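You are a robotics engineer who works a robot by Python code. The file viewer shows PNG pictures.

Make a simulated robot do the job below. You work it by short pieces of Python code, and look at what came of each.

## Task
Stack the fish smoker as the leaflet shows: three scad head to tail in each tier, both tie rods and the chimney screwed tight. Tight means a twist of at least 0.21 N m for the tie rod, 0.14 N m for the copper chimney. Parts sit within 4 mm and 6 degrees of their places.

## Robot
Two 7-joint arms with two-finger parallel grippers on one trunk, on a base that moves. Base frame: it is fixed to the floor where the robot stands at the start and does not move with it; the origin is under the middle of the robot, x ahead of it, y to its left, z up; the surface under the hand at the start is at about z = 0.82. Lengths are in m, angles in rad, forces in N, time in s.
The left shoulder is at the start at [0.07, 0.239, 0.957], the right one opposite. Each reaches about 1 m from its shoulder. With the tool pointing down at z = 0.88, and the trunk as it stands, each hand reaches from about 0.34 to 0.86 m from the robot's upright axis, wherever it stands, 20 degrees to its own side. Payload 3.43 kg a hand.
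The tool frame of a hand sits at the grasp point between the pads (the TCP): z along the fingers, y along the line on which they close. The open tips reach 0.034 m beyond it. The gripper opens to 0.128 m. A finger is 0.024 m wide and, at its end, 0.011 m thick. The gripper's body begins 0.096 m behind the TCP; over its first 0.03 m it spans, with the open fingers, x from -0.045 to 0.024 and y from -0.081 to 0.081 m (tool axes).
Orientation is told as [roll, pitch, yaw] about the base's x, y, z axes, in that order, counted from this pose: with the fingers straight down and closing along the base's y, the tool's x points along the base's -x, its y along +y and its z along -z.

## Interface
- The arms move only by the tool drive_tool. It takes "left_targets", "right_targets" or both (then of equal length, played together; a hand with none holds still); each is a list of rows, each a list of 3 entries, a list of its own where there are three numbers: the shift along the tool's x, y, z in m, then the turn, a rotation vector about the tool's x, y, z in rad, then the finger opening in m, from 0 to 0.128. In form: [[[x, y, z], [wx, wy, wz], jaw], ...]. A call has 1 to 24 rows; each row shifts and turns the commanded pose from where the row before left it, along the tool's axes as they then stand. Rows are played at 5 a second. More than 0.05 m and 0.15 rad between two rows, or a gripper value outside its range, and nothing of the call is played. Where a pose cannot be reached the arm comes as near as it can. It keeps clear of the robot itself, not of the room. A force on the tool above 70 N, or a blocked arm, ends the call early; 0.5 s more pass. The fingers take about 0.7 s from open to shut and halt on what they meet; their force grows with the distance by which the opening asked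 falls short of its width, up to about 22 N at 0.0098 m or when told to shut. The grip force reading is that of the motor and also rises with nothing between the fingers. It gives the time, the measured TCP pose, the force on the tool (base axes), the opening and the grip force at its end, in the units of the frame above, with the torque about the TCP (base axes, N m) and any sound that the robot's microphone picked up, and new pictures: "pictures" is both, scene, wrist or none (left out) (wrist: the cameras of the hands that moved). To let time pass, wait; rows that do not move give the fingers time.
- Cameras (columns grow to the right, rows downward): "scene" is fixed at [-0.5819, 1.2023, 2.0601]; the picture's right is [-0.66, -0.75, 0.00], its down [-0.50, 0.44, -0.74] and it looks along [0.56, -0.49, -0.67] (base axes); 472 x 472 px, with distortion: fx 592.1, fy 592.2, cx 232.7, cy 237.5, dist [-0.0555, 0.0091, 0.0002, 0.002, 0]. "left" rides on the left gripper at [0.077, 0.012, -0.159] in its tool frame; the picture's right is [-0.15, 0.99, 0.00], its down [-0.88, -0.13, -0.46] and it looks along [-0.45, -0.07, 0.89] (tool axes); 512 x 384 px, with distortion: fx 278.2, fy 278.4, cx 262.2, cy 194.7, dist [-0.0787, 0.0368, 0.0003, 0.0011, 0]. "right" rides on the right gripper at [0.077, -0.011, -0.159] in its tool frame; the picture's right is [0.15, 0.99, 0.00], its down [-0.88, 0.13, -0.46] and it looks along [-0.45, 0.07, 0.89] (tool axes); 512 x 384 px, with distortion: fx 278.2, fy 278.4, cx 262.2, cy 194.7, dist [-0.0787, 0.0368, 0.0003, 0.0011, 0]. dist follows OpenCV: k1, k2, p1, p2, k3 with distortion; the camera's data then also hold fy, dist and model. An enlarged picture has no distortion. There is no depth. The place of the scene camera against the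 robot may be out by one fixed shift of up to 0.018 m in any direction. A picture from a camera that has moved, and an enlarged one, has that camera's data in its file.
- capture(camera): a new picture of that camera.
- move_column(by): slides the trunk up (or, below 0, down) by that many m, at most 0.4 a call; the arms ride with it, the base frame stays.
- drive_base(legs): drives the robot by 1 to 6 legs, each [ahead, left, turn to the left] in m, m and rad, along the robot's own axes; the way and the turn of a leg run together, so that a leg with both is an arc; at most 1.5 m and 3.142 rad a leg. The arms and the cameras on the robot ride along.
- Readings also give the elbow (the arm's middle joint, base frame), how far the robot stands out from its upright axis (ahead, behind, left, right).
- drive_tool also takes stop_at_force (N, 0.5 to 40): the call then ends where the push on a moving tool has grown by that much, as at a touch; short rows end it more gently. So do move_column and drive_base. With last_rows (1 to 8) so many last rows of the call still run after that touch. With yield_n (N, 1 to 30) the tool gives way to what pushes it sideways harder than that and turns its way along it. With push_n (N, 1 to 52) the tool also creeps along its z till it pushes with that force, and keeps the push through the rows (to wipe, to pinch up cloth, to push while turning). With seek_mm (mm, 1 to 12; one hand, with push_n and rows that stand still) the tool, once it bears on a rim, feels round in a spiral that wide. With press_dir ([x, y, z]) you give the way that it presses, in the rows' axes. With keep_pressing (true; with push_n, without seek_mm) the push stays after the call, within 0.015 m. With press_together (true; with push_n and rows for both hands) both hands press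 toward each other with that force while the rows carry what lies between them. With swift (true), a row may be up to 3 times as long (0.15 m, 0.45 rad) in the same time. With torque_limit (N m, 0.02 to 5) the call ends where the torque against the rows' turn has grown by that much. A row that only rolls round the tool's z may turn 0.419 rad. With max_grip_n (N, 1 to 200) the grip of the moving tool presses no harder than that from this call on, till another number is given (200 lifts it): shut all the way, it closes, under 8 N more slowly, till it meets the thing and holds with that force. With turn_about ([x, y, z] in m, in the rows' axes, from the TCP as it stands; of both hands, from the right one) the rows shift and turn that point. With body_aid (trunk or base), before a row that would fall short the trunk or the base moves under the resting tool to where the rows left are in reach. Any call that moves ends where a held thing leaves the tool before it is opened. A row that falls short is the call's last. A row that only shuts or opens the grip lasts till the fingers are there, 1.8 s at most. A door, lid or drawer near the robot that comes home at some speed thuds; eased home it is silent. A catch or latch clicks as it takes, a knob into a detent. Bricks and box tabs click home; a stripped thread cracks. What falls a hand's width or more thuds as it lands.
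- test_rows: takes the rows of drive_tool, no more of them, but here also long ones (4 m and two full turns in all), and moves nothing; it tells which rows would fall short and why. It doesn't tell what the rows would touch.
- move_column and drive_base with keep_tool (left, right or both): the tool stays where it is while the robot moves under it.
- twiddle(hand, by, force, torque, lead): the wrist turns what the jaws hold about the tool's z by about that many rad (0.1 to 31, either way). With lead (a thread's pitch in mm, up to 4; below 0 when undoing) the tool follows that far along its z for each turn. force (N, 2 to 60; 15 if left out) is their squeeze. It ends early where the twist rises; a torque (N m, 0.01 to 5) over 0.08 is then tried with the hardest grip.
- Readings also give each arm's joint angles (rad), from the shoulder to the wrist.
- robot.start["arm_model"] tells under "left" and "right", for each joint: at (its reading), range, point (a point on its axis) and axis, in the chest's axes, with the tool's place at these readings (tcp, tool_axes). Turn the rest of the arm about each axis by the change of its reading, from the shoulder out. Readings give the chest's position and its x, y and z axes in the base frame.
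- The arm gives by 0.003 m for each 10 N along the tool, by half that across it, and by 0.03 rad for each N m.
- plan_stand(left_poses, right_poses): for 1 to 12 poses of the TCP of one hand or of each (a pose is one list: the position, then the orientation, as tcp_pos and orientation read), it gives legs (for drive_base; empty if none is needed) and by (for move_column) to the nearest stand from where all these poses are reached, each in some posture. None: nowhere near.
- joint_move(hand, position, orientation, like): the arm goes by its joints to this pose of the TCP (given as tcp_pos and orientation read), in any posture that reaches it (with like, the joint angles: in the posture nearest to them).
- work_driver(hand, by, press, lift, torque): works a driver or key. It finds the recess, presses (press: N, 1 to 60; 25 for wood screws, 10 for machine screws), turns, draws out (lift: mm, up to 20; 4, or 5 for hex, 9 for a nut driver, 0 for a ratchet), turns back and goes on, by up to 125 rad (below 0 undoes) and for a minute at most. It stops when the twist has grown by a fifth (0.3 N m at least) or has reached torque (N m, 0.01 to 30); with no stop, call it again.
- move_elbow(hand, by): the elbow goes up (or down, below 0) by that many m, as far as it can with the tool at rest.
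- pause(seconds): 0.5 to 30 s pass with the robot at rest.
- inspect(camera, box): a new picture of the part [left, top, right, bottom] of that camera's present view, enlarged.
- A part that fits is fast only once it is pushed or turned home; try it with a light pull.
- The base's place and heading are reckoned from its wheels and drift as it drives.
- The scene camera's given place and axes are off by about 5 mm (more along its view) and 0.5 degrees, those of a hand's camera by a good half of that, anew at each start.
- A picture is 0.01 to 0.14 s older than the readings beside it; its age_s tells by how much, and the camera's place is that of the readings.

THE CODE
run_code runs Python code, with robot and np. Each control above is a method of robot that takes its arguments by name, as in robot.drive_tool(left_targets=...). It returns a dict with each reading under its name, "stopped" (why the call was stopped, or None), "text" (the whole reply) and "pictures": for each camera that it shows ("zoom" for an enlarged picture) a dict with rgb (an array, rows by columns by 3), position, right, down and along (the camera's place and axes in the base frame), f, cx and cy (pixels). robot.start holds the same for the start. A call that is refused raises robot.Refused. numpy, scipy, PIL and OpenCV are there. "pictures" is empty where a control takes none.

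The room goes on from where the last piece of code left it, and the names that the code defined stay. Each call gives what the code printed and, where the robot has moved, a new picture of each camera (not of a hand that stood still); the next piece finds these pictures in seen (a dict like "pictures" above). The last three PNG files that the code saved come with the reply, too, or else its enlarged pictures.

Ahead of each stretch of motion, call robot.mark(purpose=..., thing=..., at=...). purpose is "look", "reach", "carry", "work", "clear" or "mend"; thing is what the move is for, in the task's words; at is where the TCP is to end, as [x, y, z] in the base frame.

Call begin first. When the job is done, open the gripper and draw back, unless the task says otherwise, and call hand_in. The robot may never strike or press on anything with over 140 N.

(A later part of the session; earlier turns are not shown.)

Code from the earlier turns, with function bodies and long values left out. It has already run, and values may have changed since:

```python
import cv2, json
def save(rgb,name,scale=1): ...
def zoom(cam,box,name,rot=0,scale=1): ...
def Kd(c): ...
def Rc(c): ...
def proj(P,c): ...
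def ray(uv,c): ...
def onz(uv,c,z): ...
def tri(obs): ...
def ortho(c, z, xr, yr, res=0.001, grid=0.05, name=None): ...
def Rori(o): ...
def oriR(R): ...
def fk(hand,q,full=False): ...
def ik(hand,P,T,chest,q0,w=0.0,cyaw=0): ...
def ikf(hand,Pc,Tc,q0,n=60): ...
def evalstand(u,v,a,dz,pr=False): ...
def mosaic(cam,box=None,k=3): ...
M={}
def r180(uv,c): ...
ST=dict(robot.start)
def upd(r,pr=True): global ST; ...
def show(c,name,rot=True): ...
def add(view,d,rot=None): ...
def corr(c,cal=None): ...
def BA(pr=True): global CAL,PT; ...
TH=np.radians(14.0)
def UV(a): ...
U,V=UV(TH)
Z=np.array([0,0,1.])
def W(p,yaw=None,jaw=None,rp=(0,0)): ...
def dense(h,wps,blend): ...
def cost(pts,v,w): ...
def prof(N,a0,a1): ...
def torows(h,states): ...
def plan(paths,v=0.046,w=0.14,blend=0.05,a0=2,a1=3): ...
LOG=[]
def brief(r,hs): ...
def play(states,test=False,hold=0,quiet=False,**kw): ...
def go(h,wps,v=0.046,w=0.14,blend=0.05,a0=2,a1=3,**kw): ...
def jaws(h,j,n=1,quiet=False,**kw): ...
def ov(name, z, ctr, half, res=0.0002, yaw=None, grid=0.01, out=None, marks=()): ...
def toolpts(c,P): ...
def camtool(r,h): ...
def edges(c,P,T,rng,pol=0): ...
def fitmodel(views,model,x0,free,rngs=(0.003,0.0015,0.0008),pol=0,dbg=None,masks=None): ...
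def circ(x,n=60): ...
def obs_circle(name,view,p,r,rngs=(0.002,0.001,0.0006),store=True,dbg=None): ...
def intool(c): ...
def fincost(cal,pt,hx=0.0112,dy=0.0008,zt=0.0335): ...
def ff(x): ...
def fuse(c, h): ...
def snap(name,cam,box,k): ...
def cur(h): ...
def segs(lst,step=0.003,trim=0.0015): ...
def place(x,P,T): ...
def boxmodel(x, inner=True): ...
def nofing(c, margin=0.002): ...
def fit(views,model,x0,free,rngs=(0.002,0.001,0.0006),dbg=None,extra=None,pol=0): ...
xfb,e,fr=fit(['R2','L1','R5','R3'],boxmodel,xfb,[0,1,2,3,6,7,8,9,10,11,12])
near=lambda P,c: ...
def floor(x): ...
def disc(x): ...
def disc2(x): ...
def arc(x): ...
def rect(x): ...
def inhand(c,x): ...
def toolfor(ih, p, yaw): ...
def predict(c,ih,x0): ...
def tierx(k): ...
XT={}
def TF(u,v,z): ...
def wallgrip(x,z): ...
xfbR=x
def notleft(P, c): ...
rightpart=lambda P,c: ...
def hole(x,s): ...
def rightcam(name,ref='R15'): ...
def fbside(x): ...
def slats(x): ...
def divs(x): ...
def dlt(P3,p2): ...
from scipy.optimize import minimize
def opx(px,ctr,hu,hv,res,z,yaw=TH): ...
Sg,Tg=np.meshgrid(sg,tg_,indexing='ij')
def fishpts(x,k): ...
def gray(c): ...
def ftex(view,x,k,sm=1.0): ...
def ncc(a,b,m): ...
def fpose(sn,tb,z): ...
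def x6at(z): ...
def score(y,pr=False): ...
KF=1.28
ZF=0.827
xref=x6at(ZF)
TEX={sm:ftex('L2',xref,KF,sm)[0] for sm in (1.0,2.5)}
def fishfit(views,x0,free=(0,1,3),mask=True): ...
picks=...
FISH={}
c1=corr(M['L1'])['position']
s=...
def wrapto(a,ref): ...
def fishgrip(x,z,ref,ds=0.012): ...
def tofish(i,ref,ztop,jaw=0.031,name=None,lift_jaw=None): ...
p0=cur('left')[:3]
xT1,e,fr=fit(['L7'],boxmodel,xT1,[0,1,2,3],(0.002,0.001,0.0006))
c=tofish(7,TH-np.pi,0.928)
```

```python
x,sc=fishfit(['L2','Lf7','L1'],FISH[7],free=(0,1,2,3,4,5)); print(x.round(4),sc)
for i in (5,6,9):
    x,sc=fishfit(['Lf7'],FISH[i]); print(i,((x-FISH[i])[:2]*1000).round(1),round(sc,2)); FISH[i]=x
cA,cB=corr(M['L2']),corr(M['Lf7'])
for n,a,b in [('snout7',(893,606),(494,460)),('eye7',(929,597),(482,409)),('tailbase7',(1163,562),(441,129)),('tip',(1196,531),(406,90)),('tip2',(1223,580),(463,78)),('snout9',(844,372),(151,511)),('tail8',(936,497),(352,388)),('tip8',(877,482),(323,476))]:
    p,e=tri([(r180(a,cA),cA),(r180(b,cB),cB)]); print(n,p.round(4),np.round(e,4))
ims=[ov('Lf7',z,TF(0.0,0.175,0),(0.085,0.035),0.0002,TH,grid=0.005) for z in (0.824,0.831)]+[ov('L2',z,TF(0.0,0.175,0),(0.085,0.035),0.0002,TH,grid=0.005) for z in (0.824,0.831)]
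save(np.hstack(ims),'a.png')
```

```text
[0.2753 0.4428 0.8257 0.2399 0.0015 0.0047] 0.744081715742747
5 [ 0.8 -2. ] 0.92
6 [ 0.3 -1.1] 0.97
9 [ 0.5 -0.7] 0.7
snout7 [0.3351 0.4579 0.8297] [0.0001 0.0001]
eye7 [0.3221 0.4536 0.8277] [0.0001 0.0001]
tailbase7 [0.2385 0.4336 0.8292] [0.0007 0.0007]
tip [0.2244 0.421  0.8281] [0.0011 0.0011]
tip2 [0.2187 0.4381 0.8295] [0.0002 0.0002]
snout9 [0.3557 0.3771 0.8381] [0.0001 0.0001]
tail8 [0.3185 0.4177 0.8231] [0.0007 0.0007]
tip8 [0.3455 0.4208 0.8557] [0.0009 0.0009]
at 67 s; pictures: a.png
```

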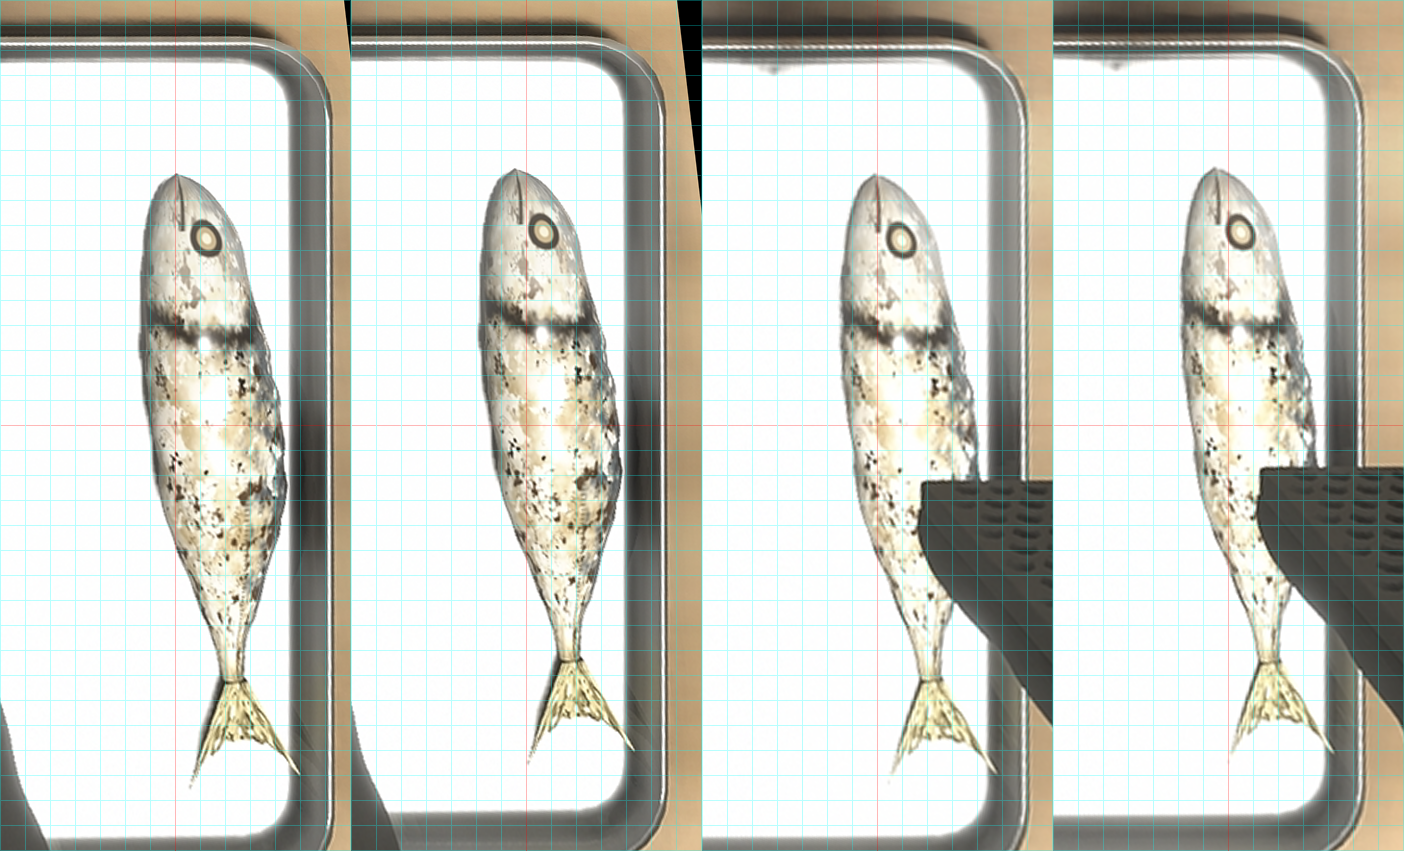

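```python
def lane(xT,k):
    u,v=UV(xT[3]); return xT[:3]+u*0.042*k
def grabfish(i,z=0.8607,jaw=0.030,shift=0.0):
    s=cur('left'); g,y=fishgrip(FISH[i],z,s[5]); g=g+V*shift
    r=go('left',[W([g[0],g[1],0.876],y,jaw),W(g,y)],v=0.005,blend=0.003,a0=1,a1=1,stop_at_force=3,quiet=True)
    if r['stopped']: brief(r,['left']); return None
    r=jaws('left',0.0,max_grip_n=8)
    n='Lg%d'%i; c=snap(n,'left',[200,70,340,240],3)
    x0=FISH[i].copy(); x0[3]=wrapto(y,x0[3]) if abs(wrapto(y,x0[3])-x0[3])<1 else wrapto(y+np.pi,x0[3]); x0[:2]-=0
    x,sc=fishfit([n],FISH[i]); ih=inhand(c,x); print('in hand',ih[0].round(4),'yaw',np.degrees(np.arctan2(ih[1][1,0],ih[1][0,0])).round(1),'ncc',round(sc,2))
    return ih
def carryfish(i,ih,xT,k):
    hy=xT[3]+(np.pi/2 if k!=0 else -np.pi/2); L=lane(xT,k); tg,o=toolfor(ih,L,hy); y=wrapto(o[2],-1.3); tg[2]=xT[2]+0.016
    s=cur('left'); zs=xT[2]+0.034+0.028
    robot.mark(purpose='carry',thing='scad',at=[tg[0],tg[1],xT[2]+0.004])
    d=tg-s[:3]; d[2]=0
    r=go('left',[W([s[0],s[1],zs],s[5]+(y-s[5])*0.12),W([tg[0],tg[1],zs],y),W(tg,y)],w=0.145,blend=[0.045,0.022],a0=2,a1=4)
    return lookfish(i,ih,xT,k,'Lh%d'%i)
def tiermodel(x):
    P,T=boxmodel(x); xx=x.copy(); p,t=segs([((s*uu,-0.066,-0.0314),(s*uu,0.066,-0.0314),12) for s in (1,-1) for uu in (0.0166,0.0256,0.0585)]); p,t=place(x,p,t); return np.r_[P,p],np.r_[T,t]
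def lookfish(i,ih,xT,k,n,x0=None):
    c=snap(n,'left',[60,0,480,255],3)
    if x0 is None: x0=predict(c,ih,FISH[i])
    x,sc=fishfit([n],x0); xt,e,fr=fit([n],boxmodel,xT,[0,1,2,3],(0.002,0.001,0.0006))
    u,v=UV(xt[3]); d=x[:3]-lane(xt,k); dy=wrapto(x[3],xt[3]+(np.pi/2 if k else -np.pi/2))-(xt[3]+(np.pi/2 if k else -np.pi/2))
    print('tier',xt[:4].round(4),round(e,2),round(fr,2),'| fish off u %.1f v %.1f mm yaw %.1f deg, z-top %.4f ncc %.2f'%(d@u*1000,d@v*1000,np.degrees(dy),x[2]-xt[2],sc))
    return dict(c=c,x=x,xt=xt,du=d@u,dv=d@v,dy=dy,sc=sc)
ih=grabfish(7)
if ih is not None and 0.017<ST['left_width']<0.028:
    o=carryfish(7,ih,xT1,1); show(o['c'],'a.png')
```

```text
t=69.7 stopped=None
 left p=[0.2879, 0.4444, 0.8615] o=[0.0, 0.0, -2.898] F=[-0.2, -0.3, 2.0] T=[-0.04, 0.01, 0.05] w=0.0238 g=7.2 q=[1.39, 0.89, -1.68, 2.19, 1.33, -1.44, -1.82] elb=[0.1, 0.72, 1.15]
 left joints allow a turn about the tool's z of: [1.222, -4.887]
in hand [-0.0124  0.0005  0.0343] yaw 0.0 ncc 0.89
t=73.5 stopped=None
 left p=[0.3898, 0.2131, 0.9412] o=[-0.005, 0.004, -1.301] F=[0.4, 0.4, -0.2] T=[0.02, -0.02, -0.02] w=0.0238 g=6.0 q=[1.53, 0.28, -1.61, 1.86, 1.52, -1.54, 0.05] elb=[0.28, 0.53, 1.19]
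 left joints allow a turn about the tool's z of: [2.967, -2.967]
tier [0.3524 0.191  0.9274 0.276 ] 0.31 0.92 | fish off u 0.2 v -1.5 mm yaw -0.5 deg, z-top -0.0200 ncc 0.84
at 74 s; pictures: scene, left, a.png
```

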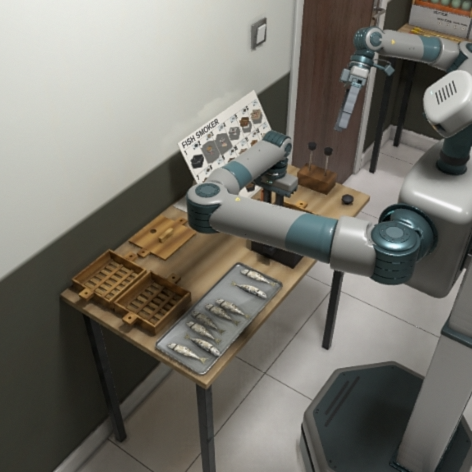

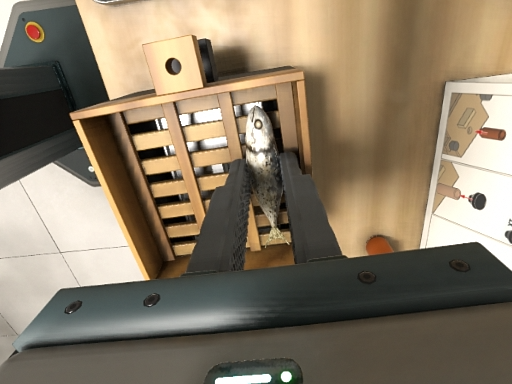

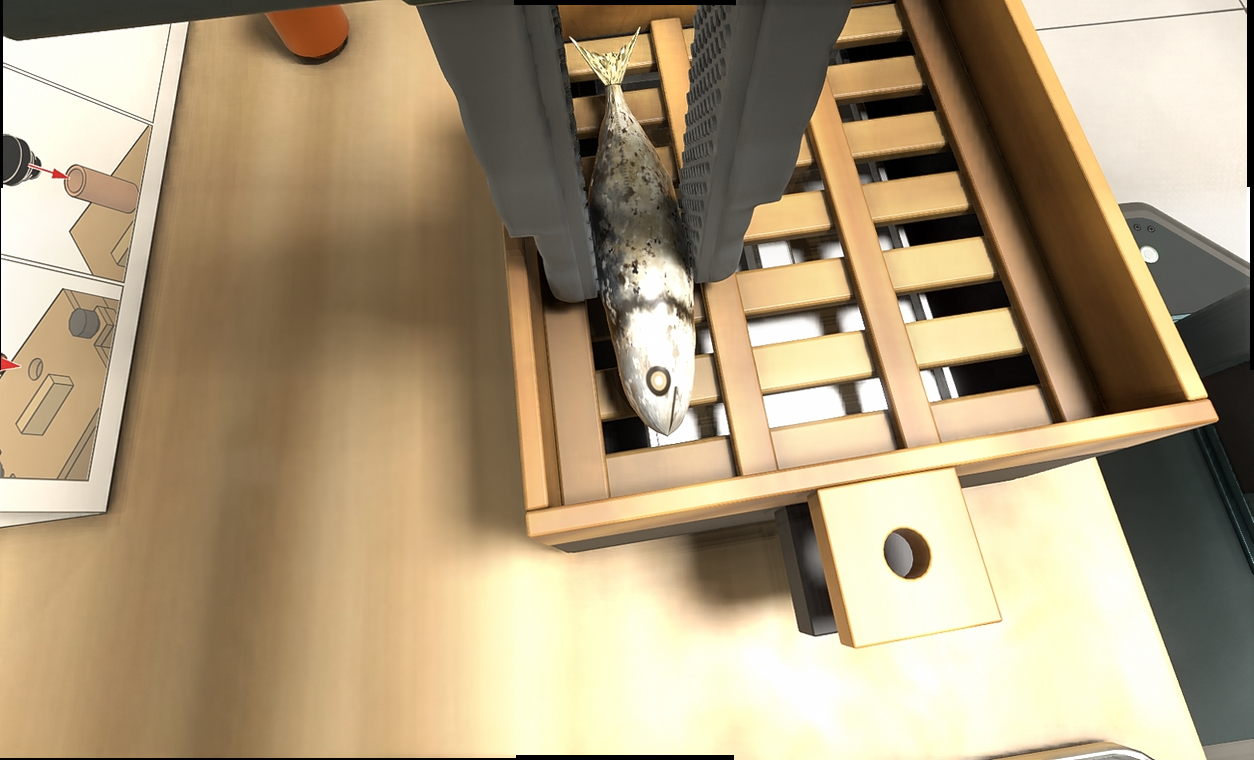

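```python
def setfish(i,o,k,dz=0.0035):
    s=cur('left'); u,v=UV(o['xt'][3]); p=s[:3]-u*(o['du']+0.0004*k)-v*o['dv']; y=s[5]-o['dy']; zt=o['xt'][2]+dz
    r=go('left',[W([p[0],p[1],(s[2]+zt)/2],y),W([p[0],p[1],zt],y)],v=0.004,blend=0.002,a0=1,a1=1,stop_at_force=3,quiet=True); print('down',r['left_tcp_pos'],r['left_contact_force'],r['stopped'])
    robot.mark(purpose='clear',thing='scad',at=[p[0],p[1],zt+0.06])
    r=jaws('left',0.0295,quiet=True); print('w',r['left_width'],r['left_contact_force'])
    x0=o['x'].copy(); x0[:3]+=p-s[:3]; x0[2]=o['xt'][2]-0.0371+0.004; x0[3]-=o['dy']; x0[4:6]=0
    o2=lookfish(i,None,o['xt'],k,'Lp%d'%i,x0); return o2
o2=setfish(7,o,1); show(o2['c'],'a.png')
x,sc=fishfit(['Lp7'],o2['x'],free=(0,1,2,3,4,5)); print(x.round(4),x[2]-o2['xt'][2],sc)
```

```text
down [0.3891, 0.2137, 0.932] [0.1, 0.8, -0.1] None
w 0.0296 [-0.7, 0.4, -0.4]
tier [0.3525 0.1906 0.9284 0.276 ] 0.27 0.94 | fish off u 0.5 v 0.0 mm yaw 0.0 deg, z-top -0.0340 ncc 0.86
[ 0.3934  0.2025  0.8948  1.8469 -0.005  -0.0073] -0.033544902219574735 0.8587603569030762
at 75 s; pictures: scene, left, a.png
```

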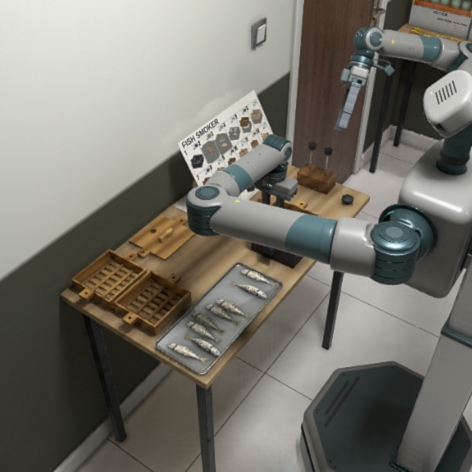

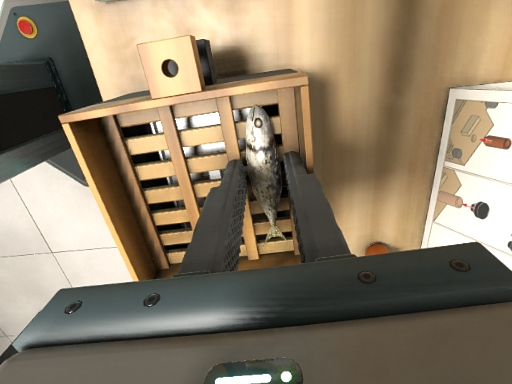

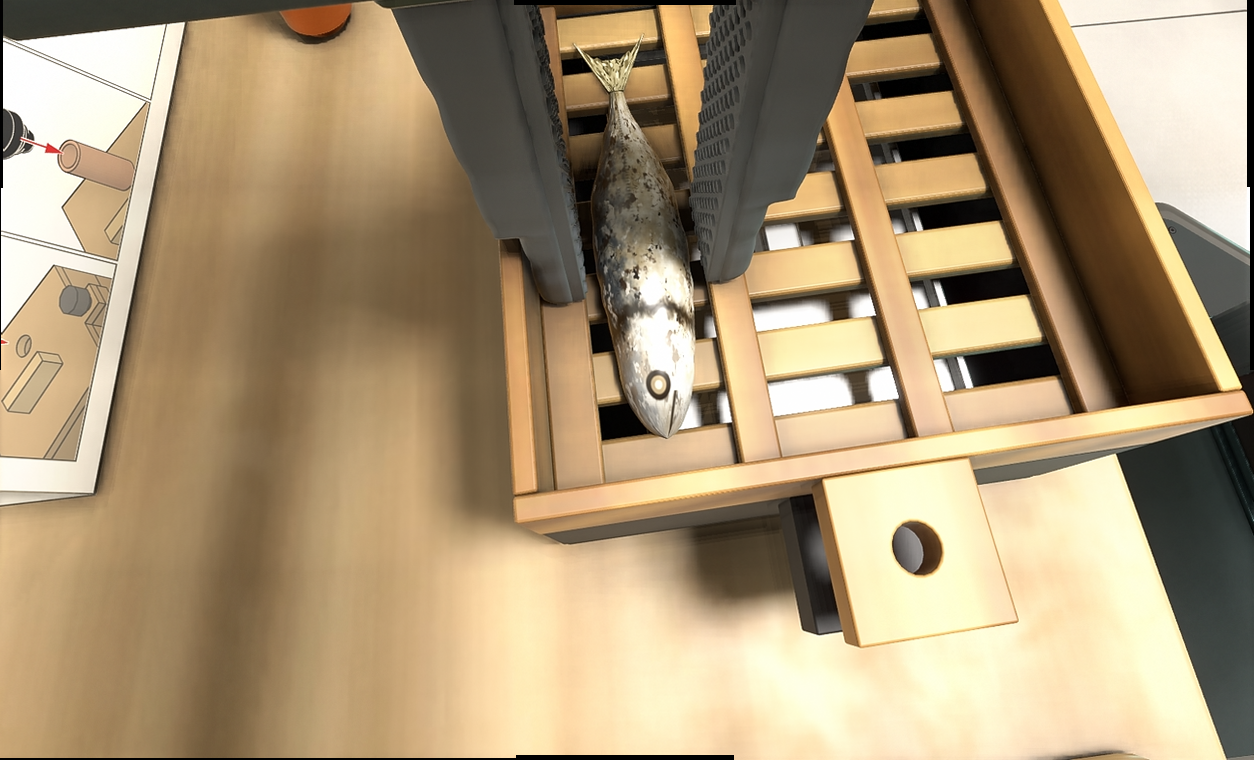

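```python
xT1=o2['xt']
def dofish(i,k,xT,ref=TH-np.pi,jaw=0.031,shift=0.0):
    c=tofish(i,ref,xT[2],jaw)
    ih=grabfish(i,jaw=min(jaw,0.031),shift=shift)
    if ih is None or not 0.017<ST['left_width']<0.028: print('CHECK GRIP'); return None
    o=carryfish(i,ih,xT,k)
    if o['sc']<0.6 or abs(o['du'])>0.004 or abs(o['dv'])>0.006 or abs(o['dy'])>0.08: print('CHECK'); show(o['c'],'a.png'); return o
    o2=setfish(i,o,k); show(o2['c'],'a.png'); return o2
o8=dofish(8,0,xT1,jaw=0.034)
```

```text
t=79.0 stopped=None
 left p=[0.2706, 0.4057, 0.8863] o=[-0.005, 0.0, -2.841] F=[0.6, -0.1, -0.5] T=[-0.01, 0.01, 0.03] w=0.0338 g=0.0 q=[1.42, 0.83, -1.66, 2.28, 1.36, -1.48, -1.61] elb=[0.12, 0.71, 1.16]
 left joints allow a turn about the tool's z of: [1.396, -4.712]
fish 8 [ 0.2837  0.4049  0.827  -2.8066] moved [ 1.7 -2.6] 1.8 ncc 0.77
t=82.0 stopped=None
 left p=[0.2727, 0.4006, 0.8619] o=[0.01, -0.004, -2.812] F=[0.0, -0.6, 1.9] T=[-0.04, -0.02, 0.0] w=0.0236 g=6.6 q=[1.37, 0.82, -1.68, 2.26, 1.3, -1.45, -1.59] elb=[0.13, 0.7, 1.14]
 left joints allow a turn about the tool's z of: [1.396, -4.712]
in hand [ 0.0126 -0.0002  0.0347] yaw 180.0 ncc 0.74
t=85.5 stopped=None
 left p=[0.357, 0.178, 0.9408] o=[-0.003, 0.007, -1.293] F=[-0.2, 0.0, -1.5] T=[0.01, 0.01, -0.01] w=0.0236 g=6.6 q=[1.53, 0.22, -1.62, 1.94, 1.51, -1.54, 0.19] elb=[0.29, 0.51, 1.2]
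 left joints allow a turn about the tool's z of: [3.142, -2.793]
tier [0.3522 0.1912 0.9278 0.2735] 0.37 0.82 | fish off u 0.1 v -1.1 mm yaw 0.3 deg, z-top -0.0218 ncc 0.72
down [0.3577, 0.1781, 0.9334] [-0.5, -0.7, 0.1] None
w 0.0296 [0.3, 0.1, 0.3]
tier [0.3517 0.191  0.928  0.274 ] 0.35 0.86 | fish off u 1.0 v -0.5 mm yaw -0.3 deg, z-top -0.0333 ncc 0.74
at 87 s; pictures: scene, left, a.png
```

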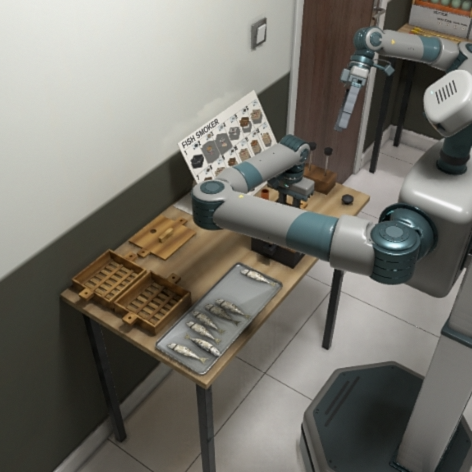

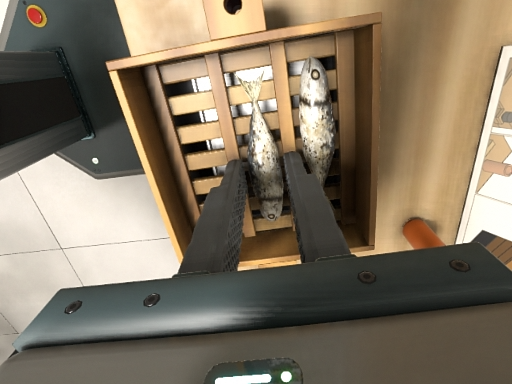

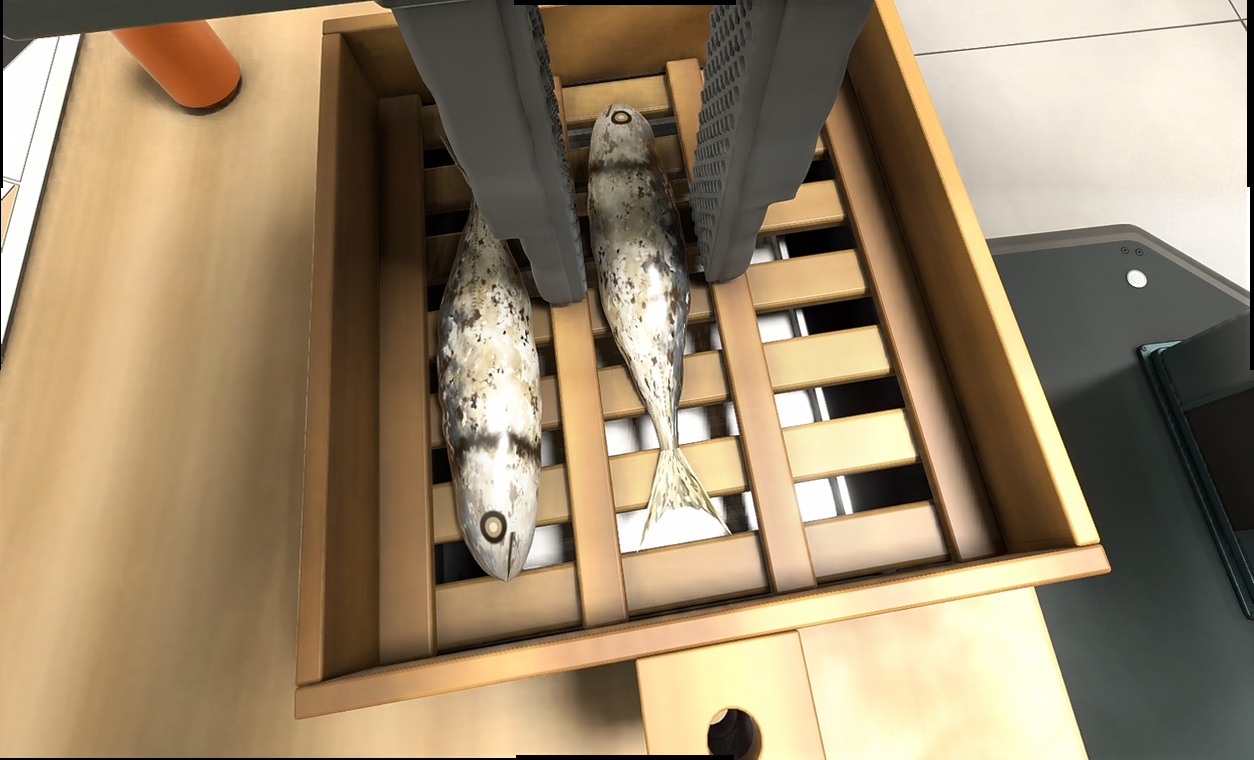

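```python
c=tofish(9,TH-np.pi,xT1[2],0.030)
ims=[ov('Lf9',z,FISH[9],(0.07,0.035),0.0002,FISH[9][3],grid=0.005) for z in (0.824,0.831)]
save(np.hstack(ims),'a.png'); print(c['position'],FISH[9])
```

```text
t=90.7 stopped=None
 left p=[0.3075, 0.3562, 0.8882] o=[0.0, 0.0, -2.791] F=[-0.5, 0.7, -0.3] T=[0.0, 0.01, 0.01] w=0.0296 g=0.1 q=[1.41, 0.67, -1.65, 2.17, 1.36, -1.5, -1.51] elb=[0.17, 0.67, 1.16]
 left joints allow a turn about the tool's z of: [1.396, -4.538]
fish 9 [0.2993 0.3501 0.827  0.3507] moved [ 1.  -1.5] 0.2 ncc 0.9
[0.38416407 0.37161529 1.04695282] [0.29929999 0.35006104 0.827      0.35072069 0.         0.        ]
at 91 s; pictures: scene, left, a.png
```

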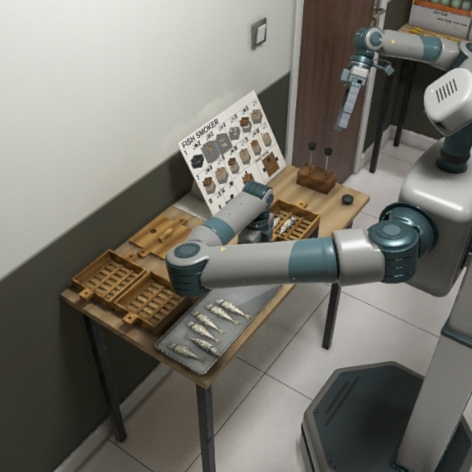

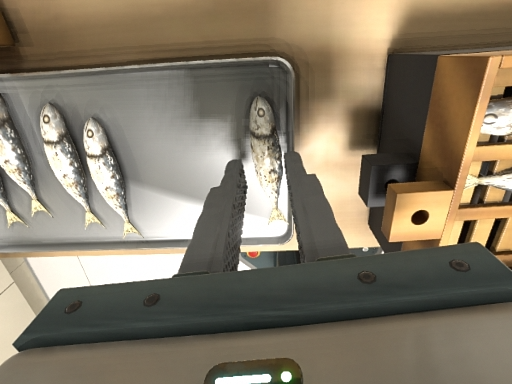

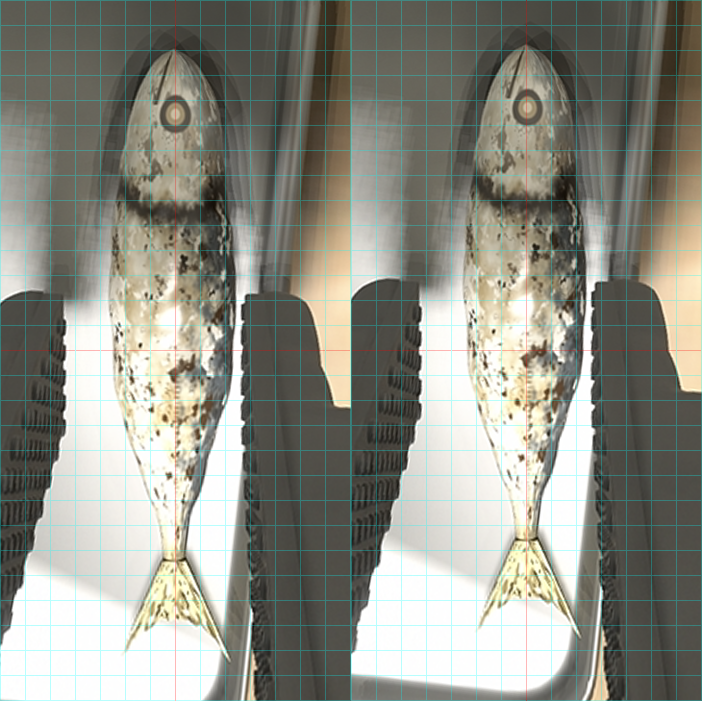

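```python
s=cur('left'); g,y=fishgrip(FISH[9],0.868,s[5]); _,vv=UV(FISH[9][3])
r=go('left',[W([g[0],g[1],0.878],y,0.030),W(g),W(g+vv*0.006-Z*0.0005),W(g+vv*0.0095-Z*0.0068)],v=0.004,blend=0.0015,a0=1,a1=1,stop_at_force=3)
if not r['stopped']:
    r=jaws('left',0.0,max_grip_n=8)
    c=snap('Lg9','left',[200,70,340,240],3); x0=FISH[9].copy(); x0[:2]=(c['tcp']-UV(x0[3])[0]*0.012)[:2]
    x,sc=fishfit(['Lg9'],x0); ih=inhand(c,x); print('in hand',ih[0].round(4),np.degrees(np.arctan2(ih[1][1,0],ih[1][0,0])).round(1),sc); show(c,'a.png')
```

```text
t=93.0 stopped=stopped in row 9 (left hand): the force on the tool changed by as much as was asked; the commanded pose now lies on the row's line, as far along as the tool got
 left p=[0.3094, 0.3609, 0.8655] o=[0.004, -0.001, -2.791] F=[-0.2, -0.4, 0.1] T=[-0.07, 0.01, 0.0] w=0.0296 g=0.0 q=[1.37, 0.68, -1.66, 2.15, 1.32, -1.47, -1.53] elb=[0.17, 0.67, 1.14]
 left joints allow a turn about the tool's z of: [1.396, -4.712] | stopped in row 9 (left hand): the force on the tool changed by as much as was asked; the commanded pose now lies on the row's line, as far along as the tool got
at 93 s; pictures: scene, left
```

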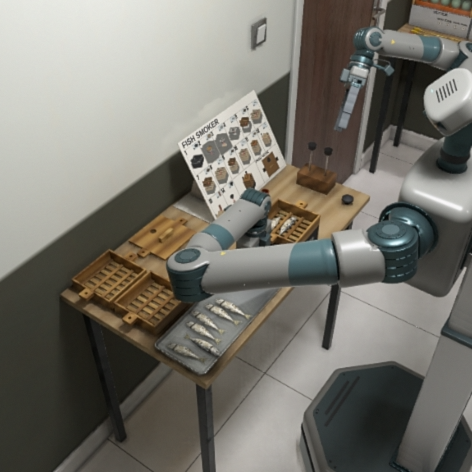

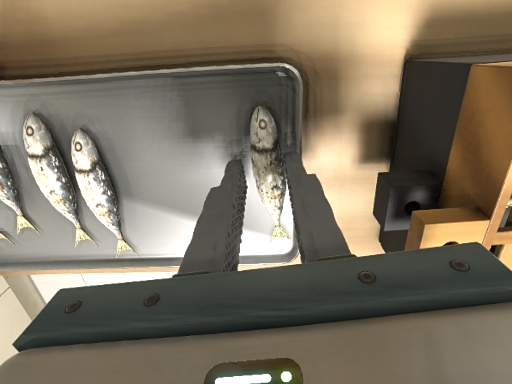

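```python
c=snap('Lg9a','left',[200,70,340,250],4); x0=FISH[9].copy(); x0[:2]+=(vv*0.004)[:2]
x,sc=fishfit(['Lg9a'],x0,free=(0,1,3,4)); print(x,sc,(x[:3]-FISH[9][:3])@vv,(c['tcp']-FISH[9][:3])@vv); show(c,'a.png')
```

```text
[ 0.29839257  0.35203382  0.827       0.35270661 -0.00605651  0.        ] 0.8738955855369568 0.002164452390017695 0.005834257360886685
at 93 s; pictures: a.png
```

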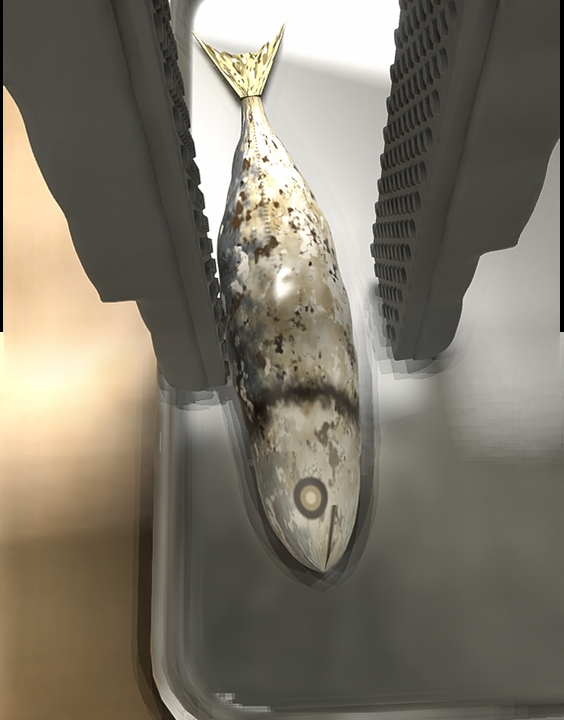

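```python
s=cur('left'); p=s[:3]
r=go('left',[W(p+vv*0.0055+Z*0.0003,y),W([p[0]+vv[0]*0.007,p[1]+vv[1]*0.007,0.8612],y)],v=0.004,blend=0.001,a0=1,a1=1,stop_at_force=3)
if not r['stopped'] or r['left_tcp_pos'][2]<0.8635:
    r=jaws('left',0.0,max_grip_n=8)
    c=snap('Lg9','left',[200,70,340,240],3); x0=FISH[9].copy(); x0[:2]=(c['tcp']-UV(x0[3])[0]*0.012)[:2]
    x,sc=fishfit(['Lg9'],x0); ih=inhand(c,x); print('in hand',ih[0].round(4),np.degrees(np.arctan2(ih[1][1,0],ih[1][0,0])).round(1),sc)
    if sc>0.6 and 0.02<ST['left_width']<0.027:
        o=carryfish(9,ih,xT1,-1); show(o['c'],'a.png')
```

```text
t=94.3 stopped=None
 left p=[0.3057, 0.3663, 0.8621] o=[-0.003, 0.005, -2.791] F=[0.3, 1.6, -0.1] T=[-0.01, 0.01, 0.01] w=0.0296 g=0.1 q=[1.37, 0.69, -1.67, 2.16, 1.3, -1.47, -1.53] elb=[0.17, 0.68, 1.14]
 left joints allow a turn about the tool's z of: [1.396, -4.712]
t=95.3 stopped=None
 left p=[0.306, 0.3666, 0.8622] o=[-0.007, 0.004, -2.79] F=[0.4, 1.3, 1.1] T=[0.02, -0.02, 0.0] w=0.0237 g=7.1 q=[1.37, 0.69, -1.67, 2.16, 1.31, -1.48, -1.54] elb=[0.17, 0.67, 1.14]
 left joints allow a turn about the tool's z of: [1.396, -4.712]
in hand [-0.0128  0.0006  0.035 ] 0.2 0.8472685813903809
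t=98.8 stopped=None
 left p=[0.3111, 0.1923, 0.9445] o=[0.002, -0.001, -1.298] F=[-0.4, 0.3, 0.0] T=[-0.02, 0.02, 0.0] w=0.0237 g=6.7 q=[1.52, 0.27, -1.6, 2.1, 1.5, -1.56, 0.3] elb=[0.28, 0.53, 1.19]
 left joints allow a turn about the tool's z of: [3.316, -2.793]
tier [0.3519 0.1911 0.9282 0.2708] 0.48 0.84 | fish off u 2.4 v -0.9 mm yaw -0.0 deg, z-top -0.0196 ncc 0.84
at 99 s; pictures: scene, left, a.png
```

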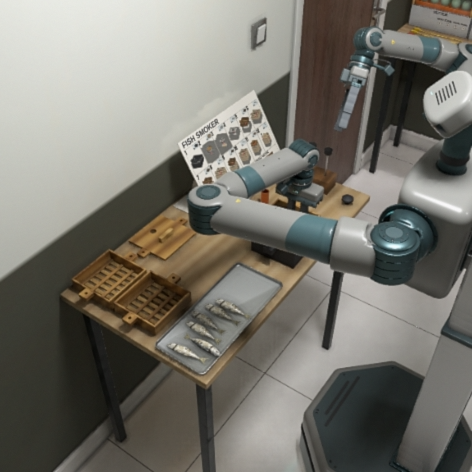

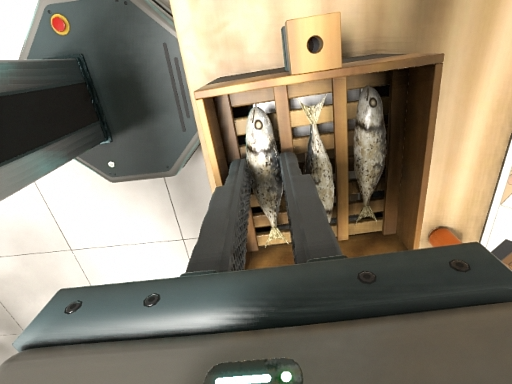

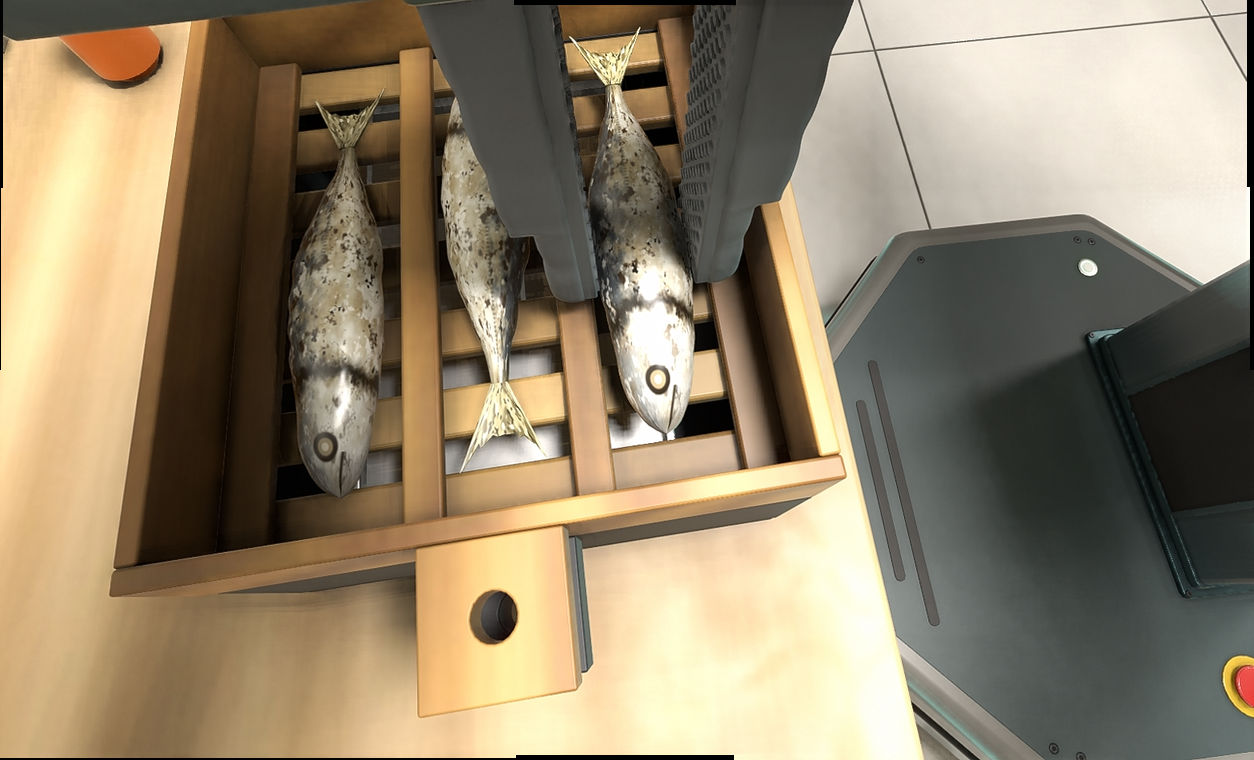

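```python
o2=setfish(9,o,-1)
def checktier(view,xt):
    u,v=UV(xt[3]); out={}
    for k in (1,0,-1):
        hy=xt[3]+(np.pi/2 if k else -np.pi/2); x0=np.r_[lane(xt,k)-Z*0.0335,hy,0,0]; x,sc=fishfit([view],x0); d=x[:3]-lane(xt,k)
        print('lane',k,'u %.1f v %.1f yaw %.1f ncc %.2f'%(d@u*1000,d@v*1000,np.degrees(x[3]-hy),sc)); out[k]=x
    return out
checktier('Lp9',o2['xt'])
STACK=[xfb.copy()]; xT1=np.mean([o2['xt'],o8['xt'],xT1,o['xt']],axis=0); STACK.append(xT1); print(xT1[:4])
def totier(k,ztop):
    s=cur('left'); g=wallgrip(XT[k],0.925); y=XT[k][3]-np.pi/2; zs=ztop+0.034+0.028
    robot.mark(purpose='reach',thing={'B':'second tier','C':'third tier'}[k],at=[g[0],g[1],0.872])
    r=go('left',[W([s[0],s[1],zs]),W([g[0],g[1],max(0.975,zs-0.03)],y,0.026),W(g,y)],blend=[0.026,0.05],a1=4)
    n='Lt'+k; c=snap(n,'left',[100,0,512,255],3); x,e,fr=fit([n],boxmodel,XT[k],[0,1,2,3],(0.003,0.0015,0.0007)); print(x[:4],XT[k][:4],e,fr); return x
if abs(o2['du'])<0.003 and abs(o2['dv'])<0.003:
    xB=totier('B',xT1[2])
```

```text
down [0.3081, 0.1933, 0.9329] [1.2, 0.4, 0.1] None
w 0.0296 [-0.1, 0.9, -0.4]
tier [0.3521 0.1907 0.9284 0.2732] 0.42 0.81 | fish off u -0.4 v 1.5 mm yaw -0.1 deg, z-top -0.0333 ncc 0.83
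lane 1 u -0.4 v 0.4 yaw -0.1 ncc 0.69
lane 0 u 0.8 v -1.0 yaw 0.1 ncc 0.62
lane -1 u -0.5 v 1.4 yaw -0.1 ncc 0.83
[0.35204333 0.19086722 0.92824365 0.27352639]
t=104.9 stopped=None
 left p=[0.3404, 0.6289, 0.925] o=[-0.005, -0.001, -1.323] F=[0.7, 0.1, 0.0] T=[-0.01, 0.01, -0.02] w=0.0266 g=0.1 q=[1.47, 1.09, -1.56, 1.82, 1.51, -1.51, -0.83] elb=[0.02, 0.76, 1.18]
 left joints allow a turn about the tool's z of: [2.094, -3.84]
[0.40875857 0.64552006 0.86312003 0.2476068 ] [0.41050743 0.64663758 0.8619996  0.24578343] 0.32588817192116026 0.9253731343283582
at 105 s; pictures: scene, left, 466_zoom.png, 467_zoom.png, 468_zoom.png
```

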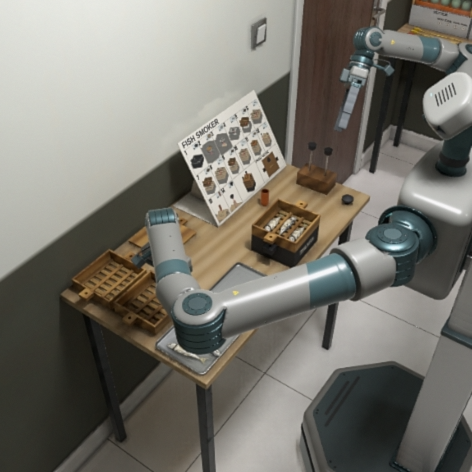

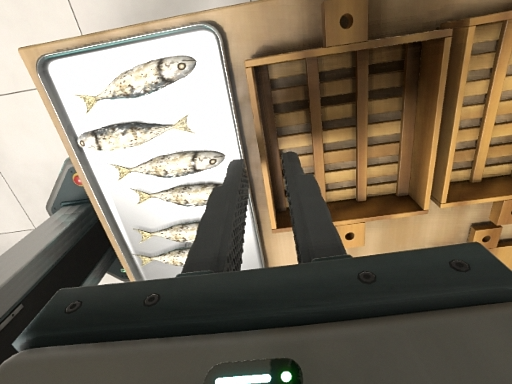

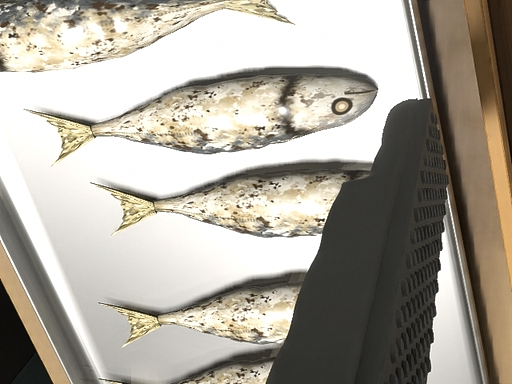

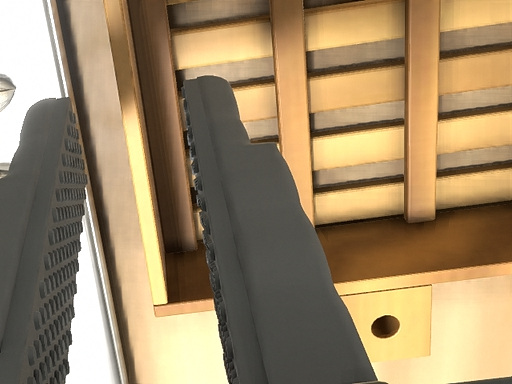

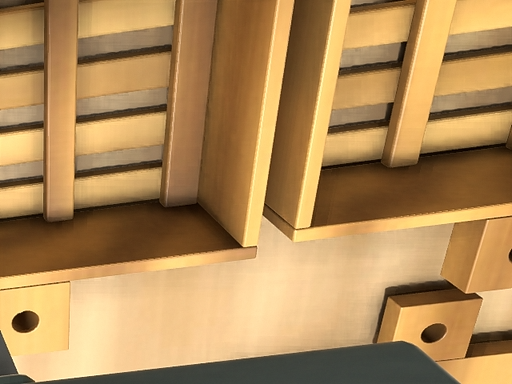

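```python
def tiny(): save(np.zeros((8,8,3),np.uint8),'z.png')
def rsnap(n,box=[180,55,335,215]):
    snap(n,'right',box,5); return rightcam(n)
def rfb(n):
    # the firebox's place in a right picture (to take out the small shifts of that camera)
    x,e,fr=fit([n],fbside,xfbR,[0,1],(0.002,0.001,0.0006)); return x
c=rsnap('R18'); x0=np.r_[xT1[:2]+(xfbR-xfb)[:2],xT1[2]-0.0018,xT1[3],0,0,xfb[6:]]
xr1,e,fr=fit(['R18'],boxmodel,x0,[0,1,2,3],(0.002,0.001,0.0006)); print('tier1 in R',xr1[:4],e,fr,'fb',rfb('R18')[:2],xfbR[:4])
def grabtier(x,n):
    g=wallgrip(x,0.8725); y=x[3]-np.pi/2
    r=go('left',[W([g[0],g[1],0.90],y,0.024),W(g,y)],v=0.018,blend=0.012,a0=1,a1=3,quiet=True)
    r=jaws('left',0.0,max_grip_n=200)
    c=snap(n,'left',[170,0,512,255],3); x,e,fr=fit([n],boxmodel,x,[0,1,2,3],(0.003,0.0015,0.0007)); ih=inhand(c,x); print(x[:4],e,fr,ih[0]); return x,ih
def carrytier(x,ih,xlow,n,thing):
    p0=cur('left')[:3]; tg,o=toolfor(ih,[xlow[0],xlow[1],xlow[2]+0.037+0.014],xlow[3]); zs=tg[2]+0.03
    robot.mark(purpose='carry',thing=thing,at=[tg[0],tg[1],tg[2]-0.014])
    m=tg+(p0-tg)*0.55
    r=go('left',[W([p0[0],p0[1],0.965]),W([m[0],m[1],zs]),W([tg[0],tg[1],zs],o[2]),W(tg,o[2])],v=0.04,blend=[0.04,0.05,0.025],a0=3,a1=4)
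    return looktier(x,ih,n)
def looktier(x,ih,n):
    c=snap('L'+n,'left',[170,0,512,255],3)
    xl,e,fr=fit(['L'+n],boxmodel,predict(c,ih,x),[0,1,2,3,4,5],(0.002,0.001,0.0006)); print('left ',xl[:6].round(4),round(e,2),round(fr,2))
    rsnap('R'+n); x0=np.r_[xl[:3]+(xfbR-xfb)[:3],xl[3:6],xfb[6:]]
    xr,e,fr=fit(['R'+n],boxmodel,x0,[0,1,2,3,4,5],(0.0018,0.001,0.0006),extra=notleft); print('right',xr[:6].round(4),round(e,2),round(fr,2),'fb',rfb('R'+n)[:2].round(4))
    show(M['R'+n],'a.png'); return xl,xr,inhand(c,xl)
xB,ih=grabtier(xB,'LgB')
if 0.003<ST['left_width']<0.006: xl,xr,ih=carrytier(xB,ih,xT1,'hB','second tier')
```

```text
tier1 in R [0.35273887 0.18781275 0.92667557 0.27234453] 0.2501954657488842 0.9420289855072463 fb [0.35289475 0.18862933] [0.3529141  0.18917948 0.88872727 0.26806999]
t=107.2 stopped=None
 left p=[0.34, 0.6275, 0.8723] o=[-0.001, 0.003, -1.326] F=[0.1, 0.8, -0.5] T=[0.0, 0.0, -0.02] w=0.0045 g=22.3 q=[1.41, 1.08, -1.61, 1.8, 1.45, -1.41, -0.83] elb=[0.03, 0.76, 1.17]
 left joints allow a turn about the tool's z of: [2.094, -3.84]
[0.40966356 0.64588329 0.8627441  0.24425045] 0.5376709311275014 0.7419354838709677 [0.00106906 0.07278356 0.00904355]
t=110.1 stopped=stopped in row 13 (left hand): the held thing left the tool; the commanded pose is now the measured one
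 left p=[0.3048, 0.3679, 1.0187] o=[0.003, 0.004, -1.315] F=[0.8, 0.4, 0.2] T=[-0.07, 0.04, 0.02] w=0.0002 g=16.9 q=[1.64, 0.7, -1.51, 2.21, 1.66, -1.63, -0.04] elb=[0.17, 0.68, 1.24]
 left joints allow a turn about the tool's z of: [2.967, -2.967] | stopped in row 13 (left hand): the held thing left the tool; the commanded pose is now the measured one
left  [3.751e-01 3.883e-01 1.008e+00 2.635e-01 8.200e-03 7.000e-04] 0.48 0.85
right [ 0.375   0.3738  1.0102  0.2731 -0.0145  0.0257] 0.23 0.91 fb [0.3536 0.1869]
at 110 s; pictures: scene, left, a.png
```

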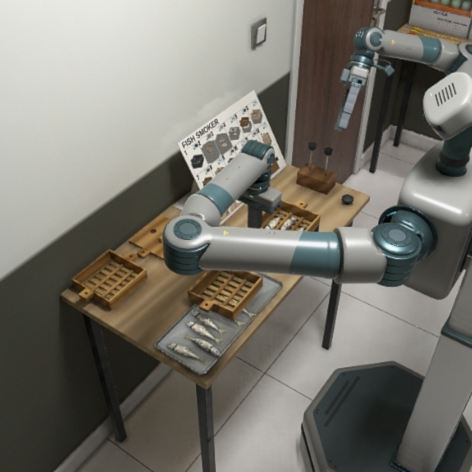

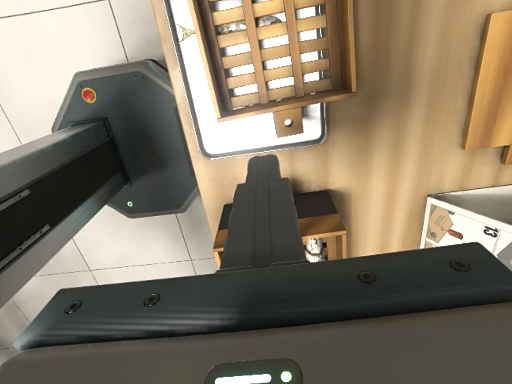

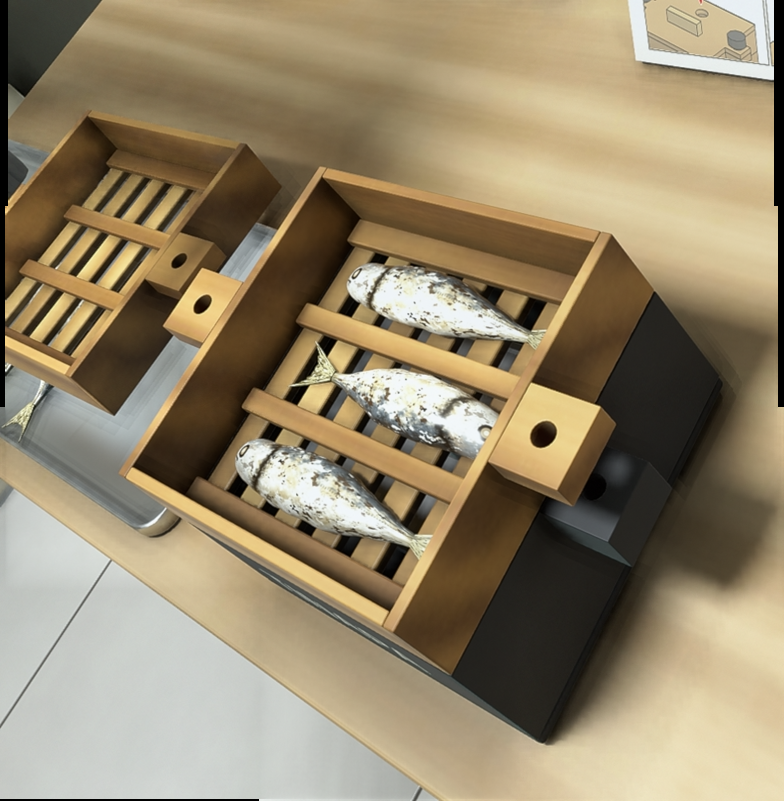

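```python
print(LOG[-1]['text']); print(LOG[-2]['text'][:400])
c=snap('Ld1','left',[130,0,400,200],3); show(c,'a.png')
c=snap('Sd1','scene',[150,240,290,380],5); show(c,'b.png')
```

```text
time_s: 110.1
left_tcp_pos: [0.3048, 0.3679, 1.0187]
left_orientation: [0.003, 0.004, -1.315]
left_contact_force: [0.8, 0.4, 0.2]
left_torque: [-0.07, 0.04, 0.02]
left_width: 0.0002
left_finger_force: 16.9
left_joint angles: [1.635, 0.702, -1.511, 2.21, 1.663, -1.627, -0.038]
left_elbow: [0.1721, 0.6766, 1.2371]
right_tcp_pos: [0.3746, -0.0446, 1.174]
right_orientation: [0.615, -0.199, 0.62]
right_contact_force: [-0.2, -0.4, 0.4]
right_torque: [-0.08, -0.03, 0.01]
right_width: 0.127
right_finger_force: 0.1
right_joint angles: [1.895, 1.234, -1.508, 2.091, -0.841, 1.367, -2.679]
right_elbow: [0.2531, -0.4632, 1.2672]
left joints allow a turn about the tool's z of: [2.967, -2.967]
trunk travel left (down, up): [-0.696, 0.244]
robot x, y, heading: [-0.1191, 0.1042, 0.232]
stands out: [0.54, 0.299, 0.562, 0.707]
chest position: [-0.1155, 0.1056, 1.2116]
chest axes: [[0.9726, 0.2324, -0.0033], [-0.2324, 0.9726, -0.0009], [0.003, 0.0017, 1.0]]
stopped in row 13 (left hand): the held thing left the tool; the commanded pose is now the measured one
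time_s: 107.2
left_tcp_pos: [0.34, 0.6275, 0.8723]
left_orientation: [-0.001, 0.003, -1.326]
left_contact_force: [0.1, 0.8, -0.5]
left_mean force: [-0.19, 0.22, 0.04]
left_torque: [0.0, 0.0, -0.02]
left_width: 0.0045
left_finger_force: 22.3
left_joint angles: [1.41, 1.079, -1.613, 1.803, 1.45, -1.412, -0.826]
left_elbow: [0.0324, 0.757, 1.166]
right_tcp_pos: [0.3756, -0.0462, 1.1727]
right_orienta
at 110 s; pictures: a.png, b.png
```

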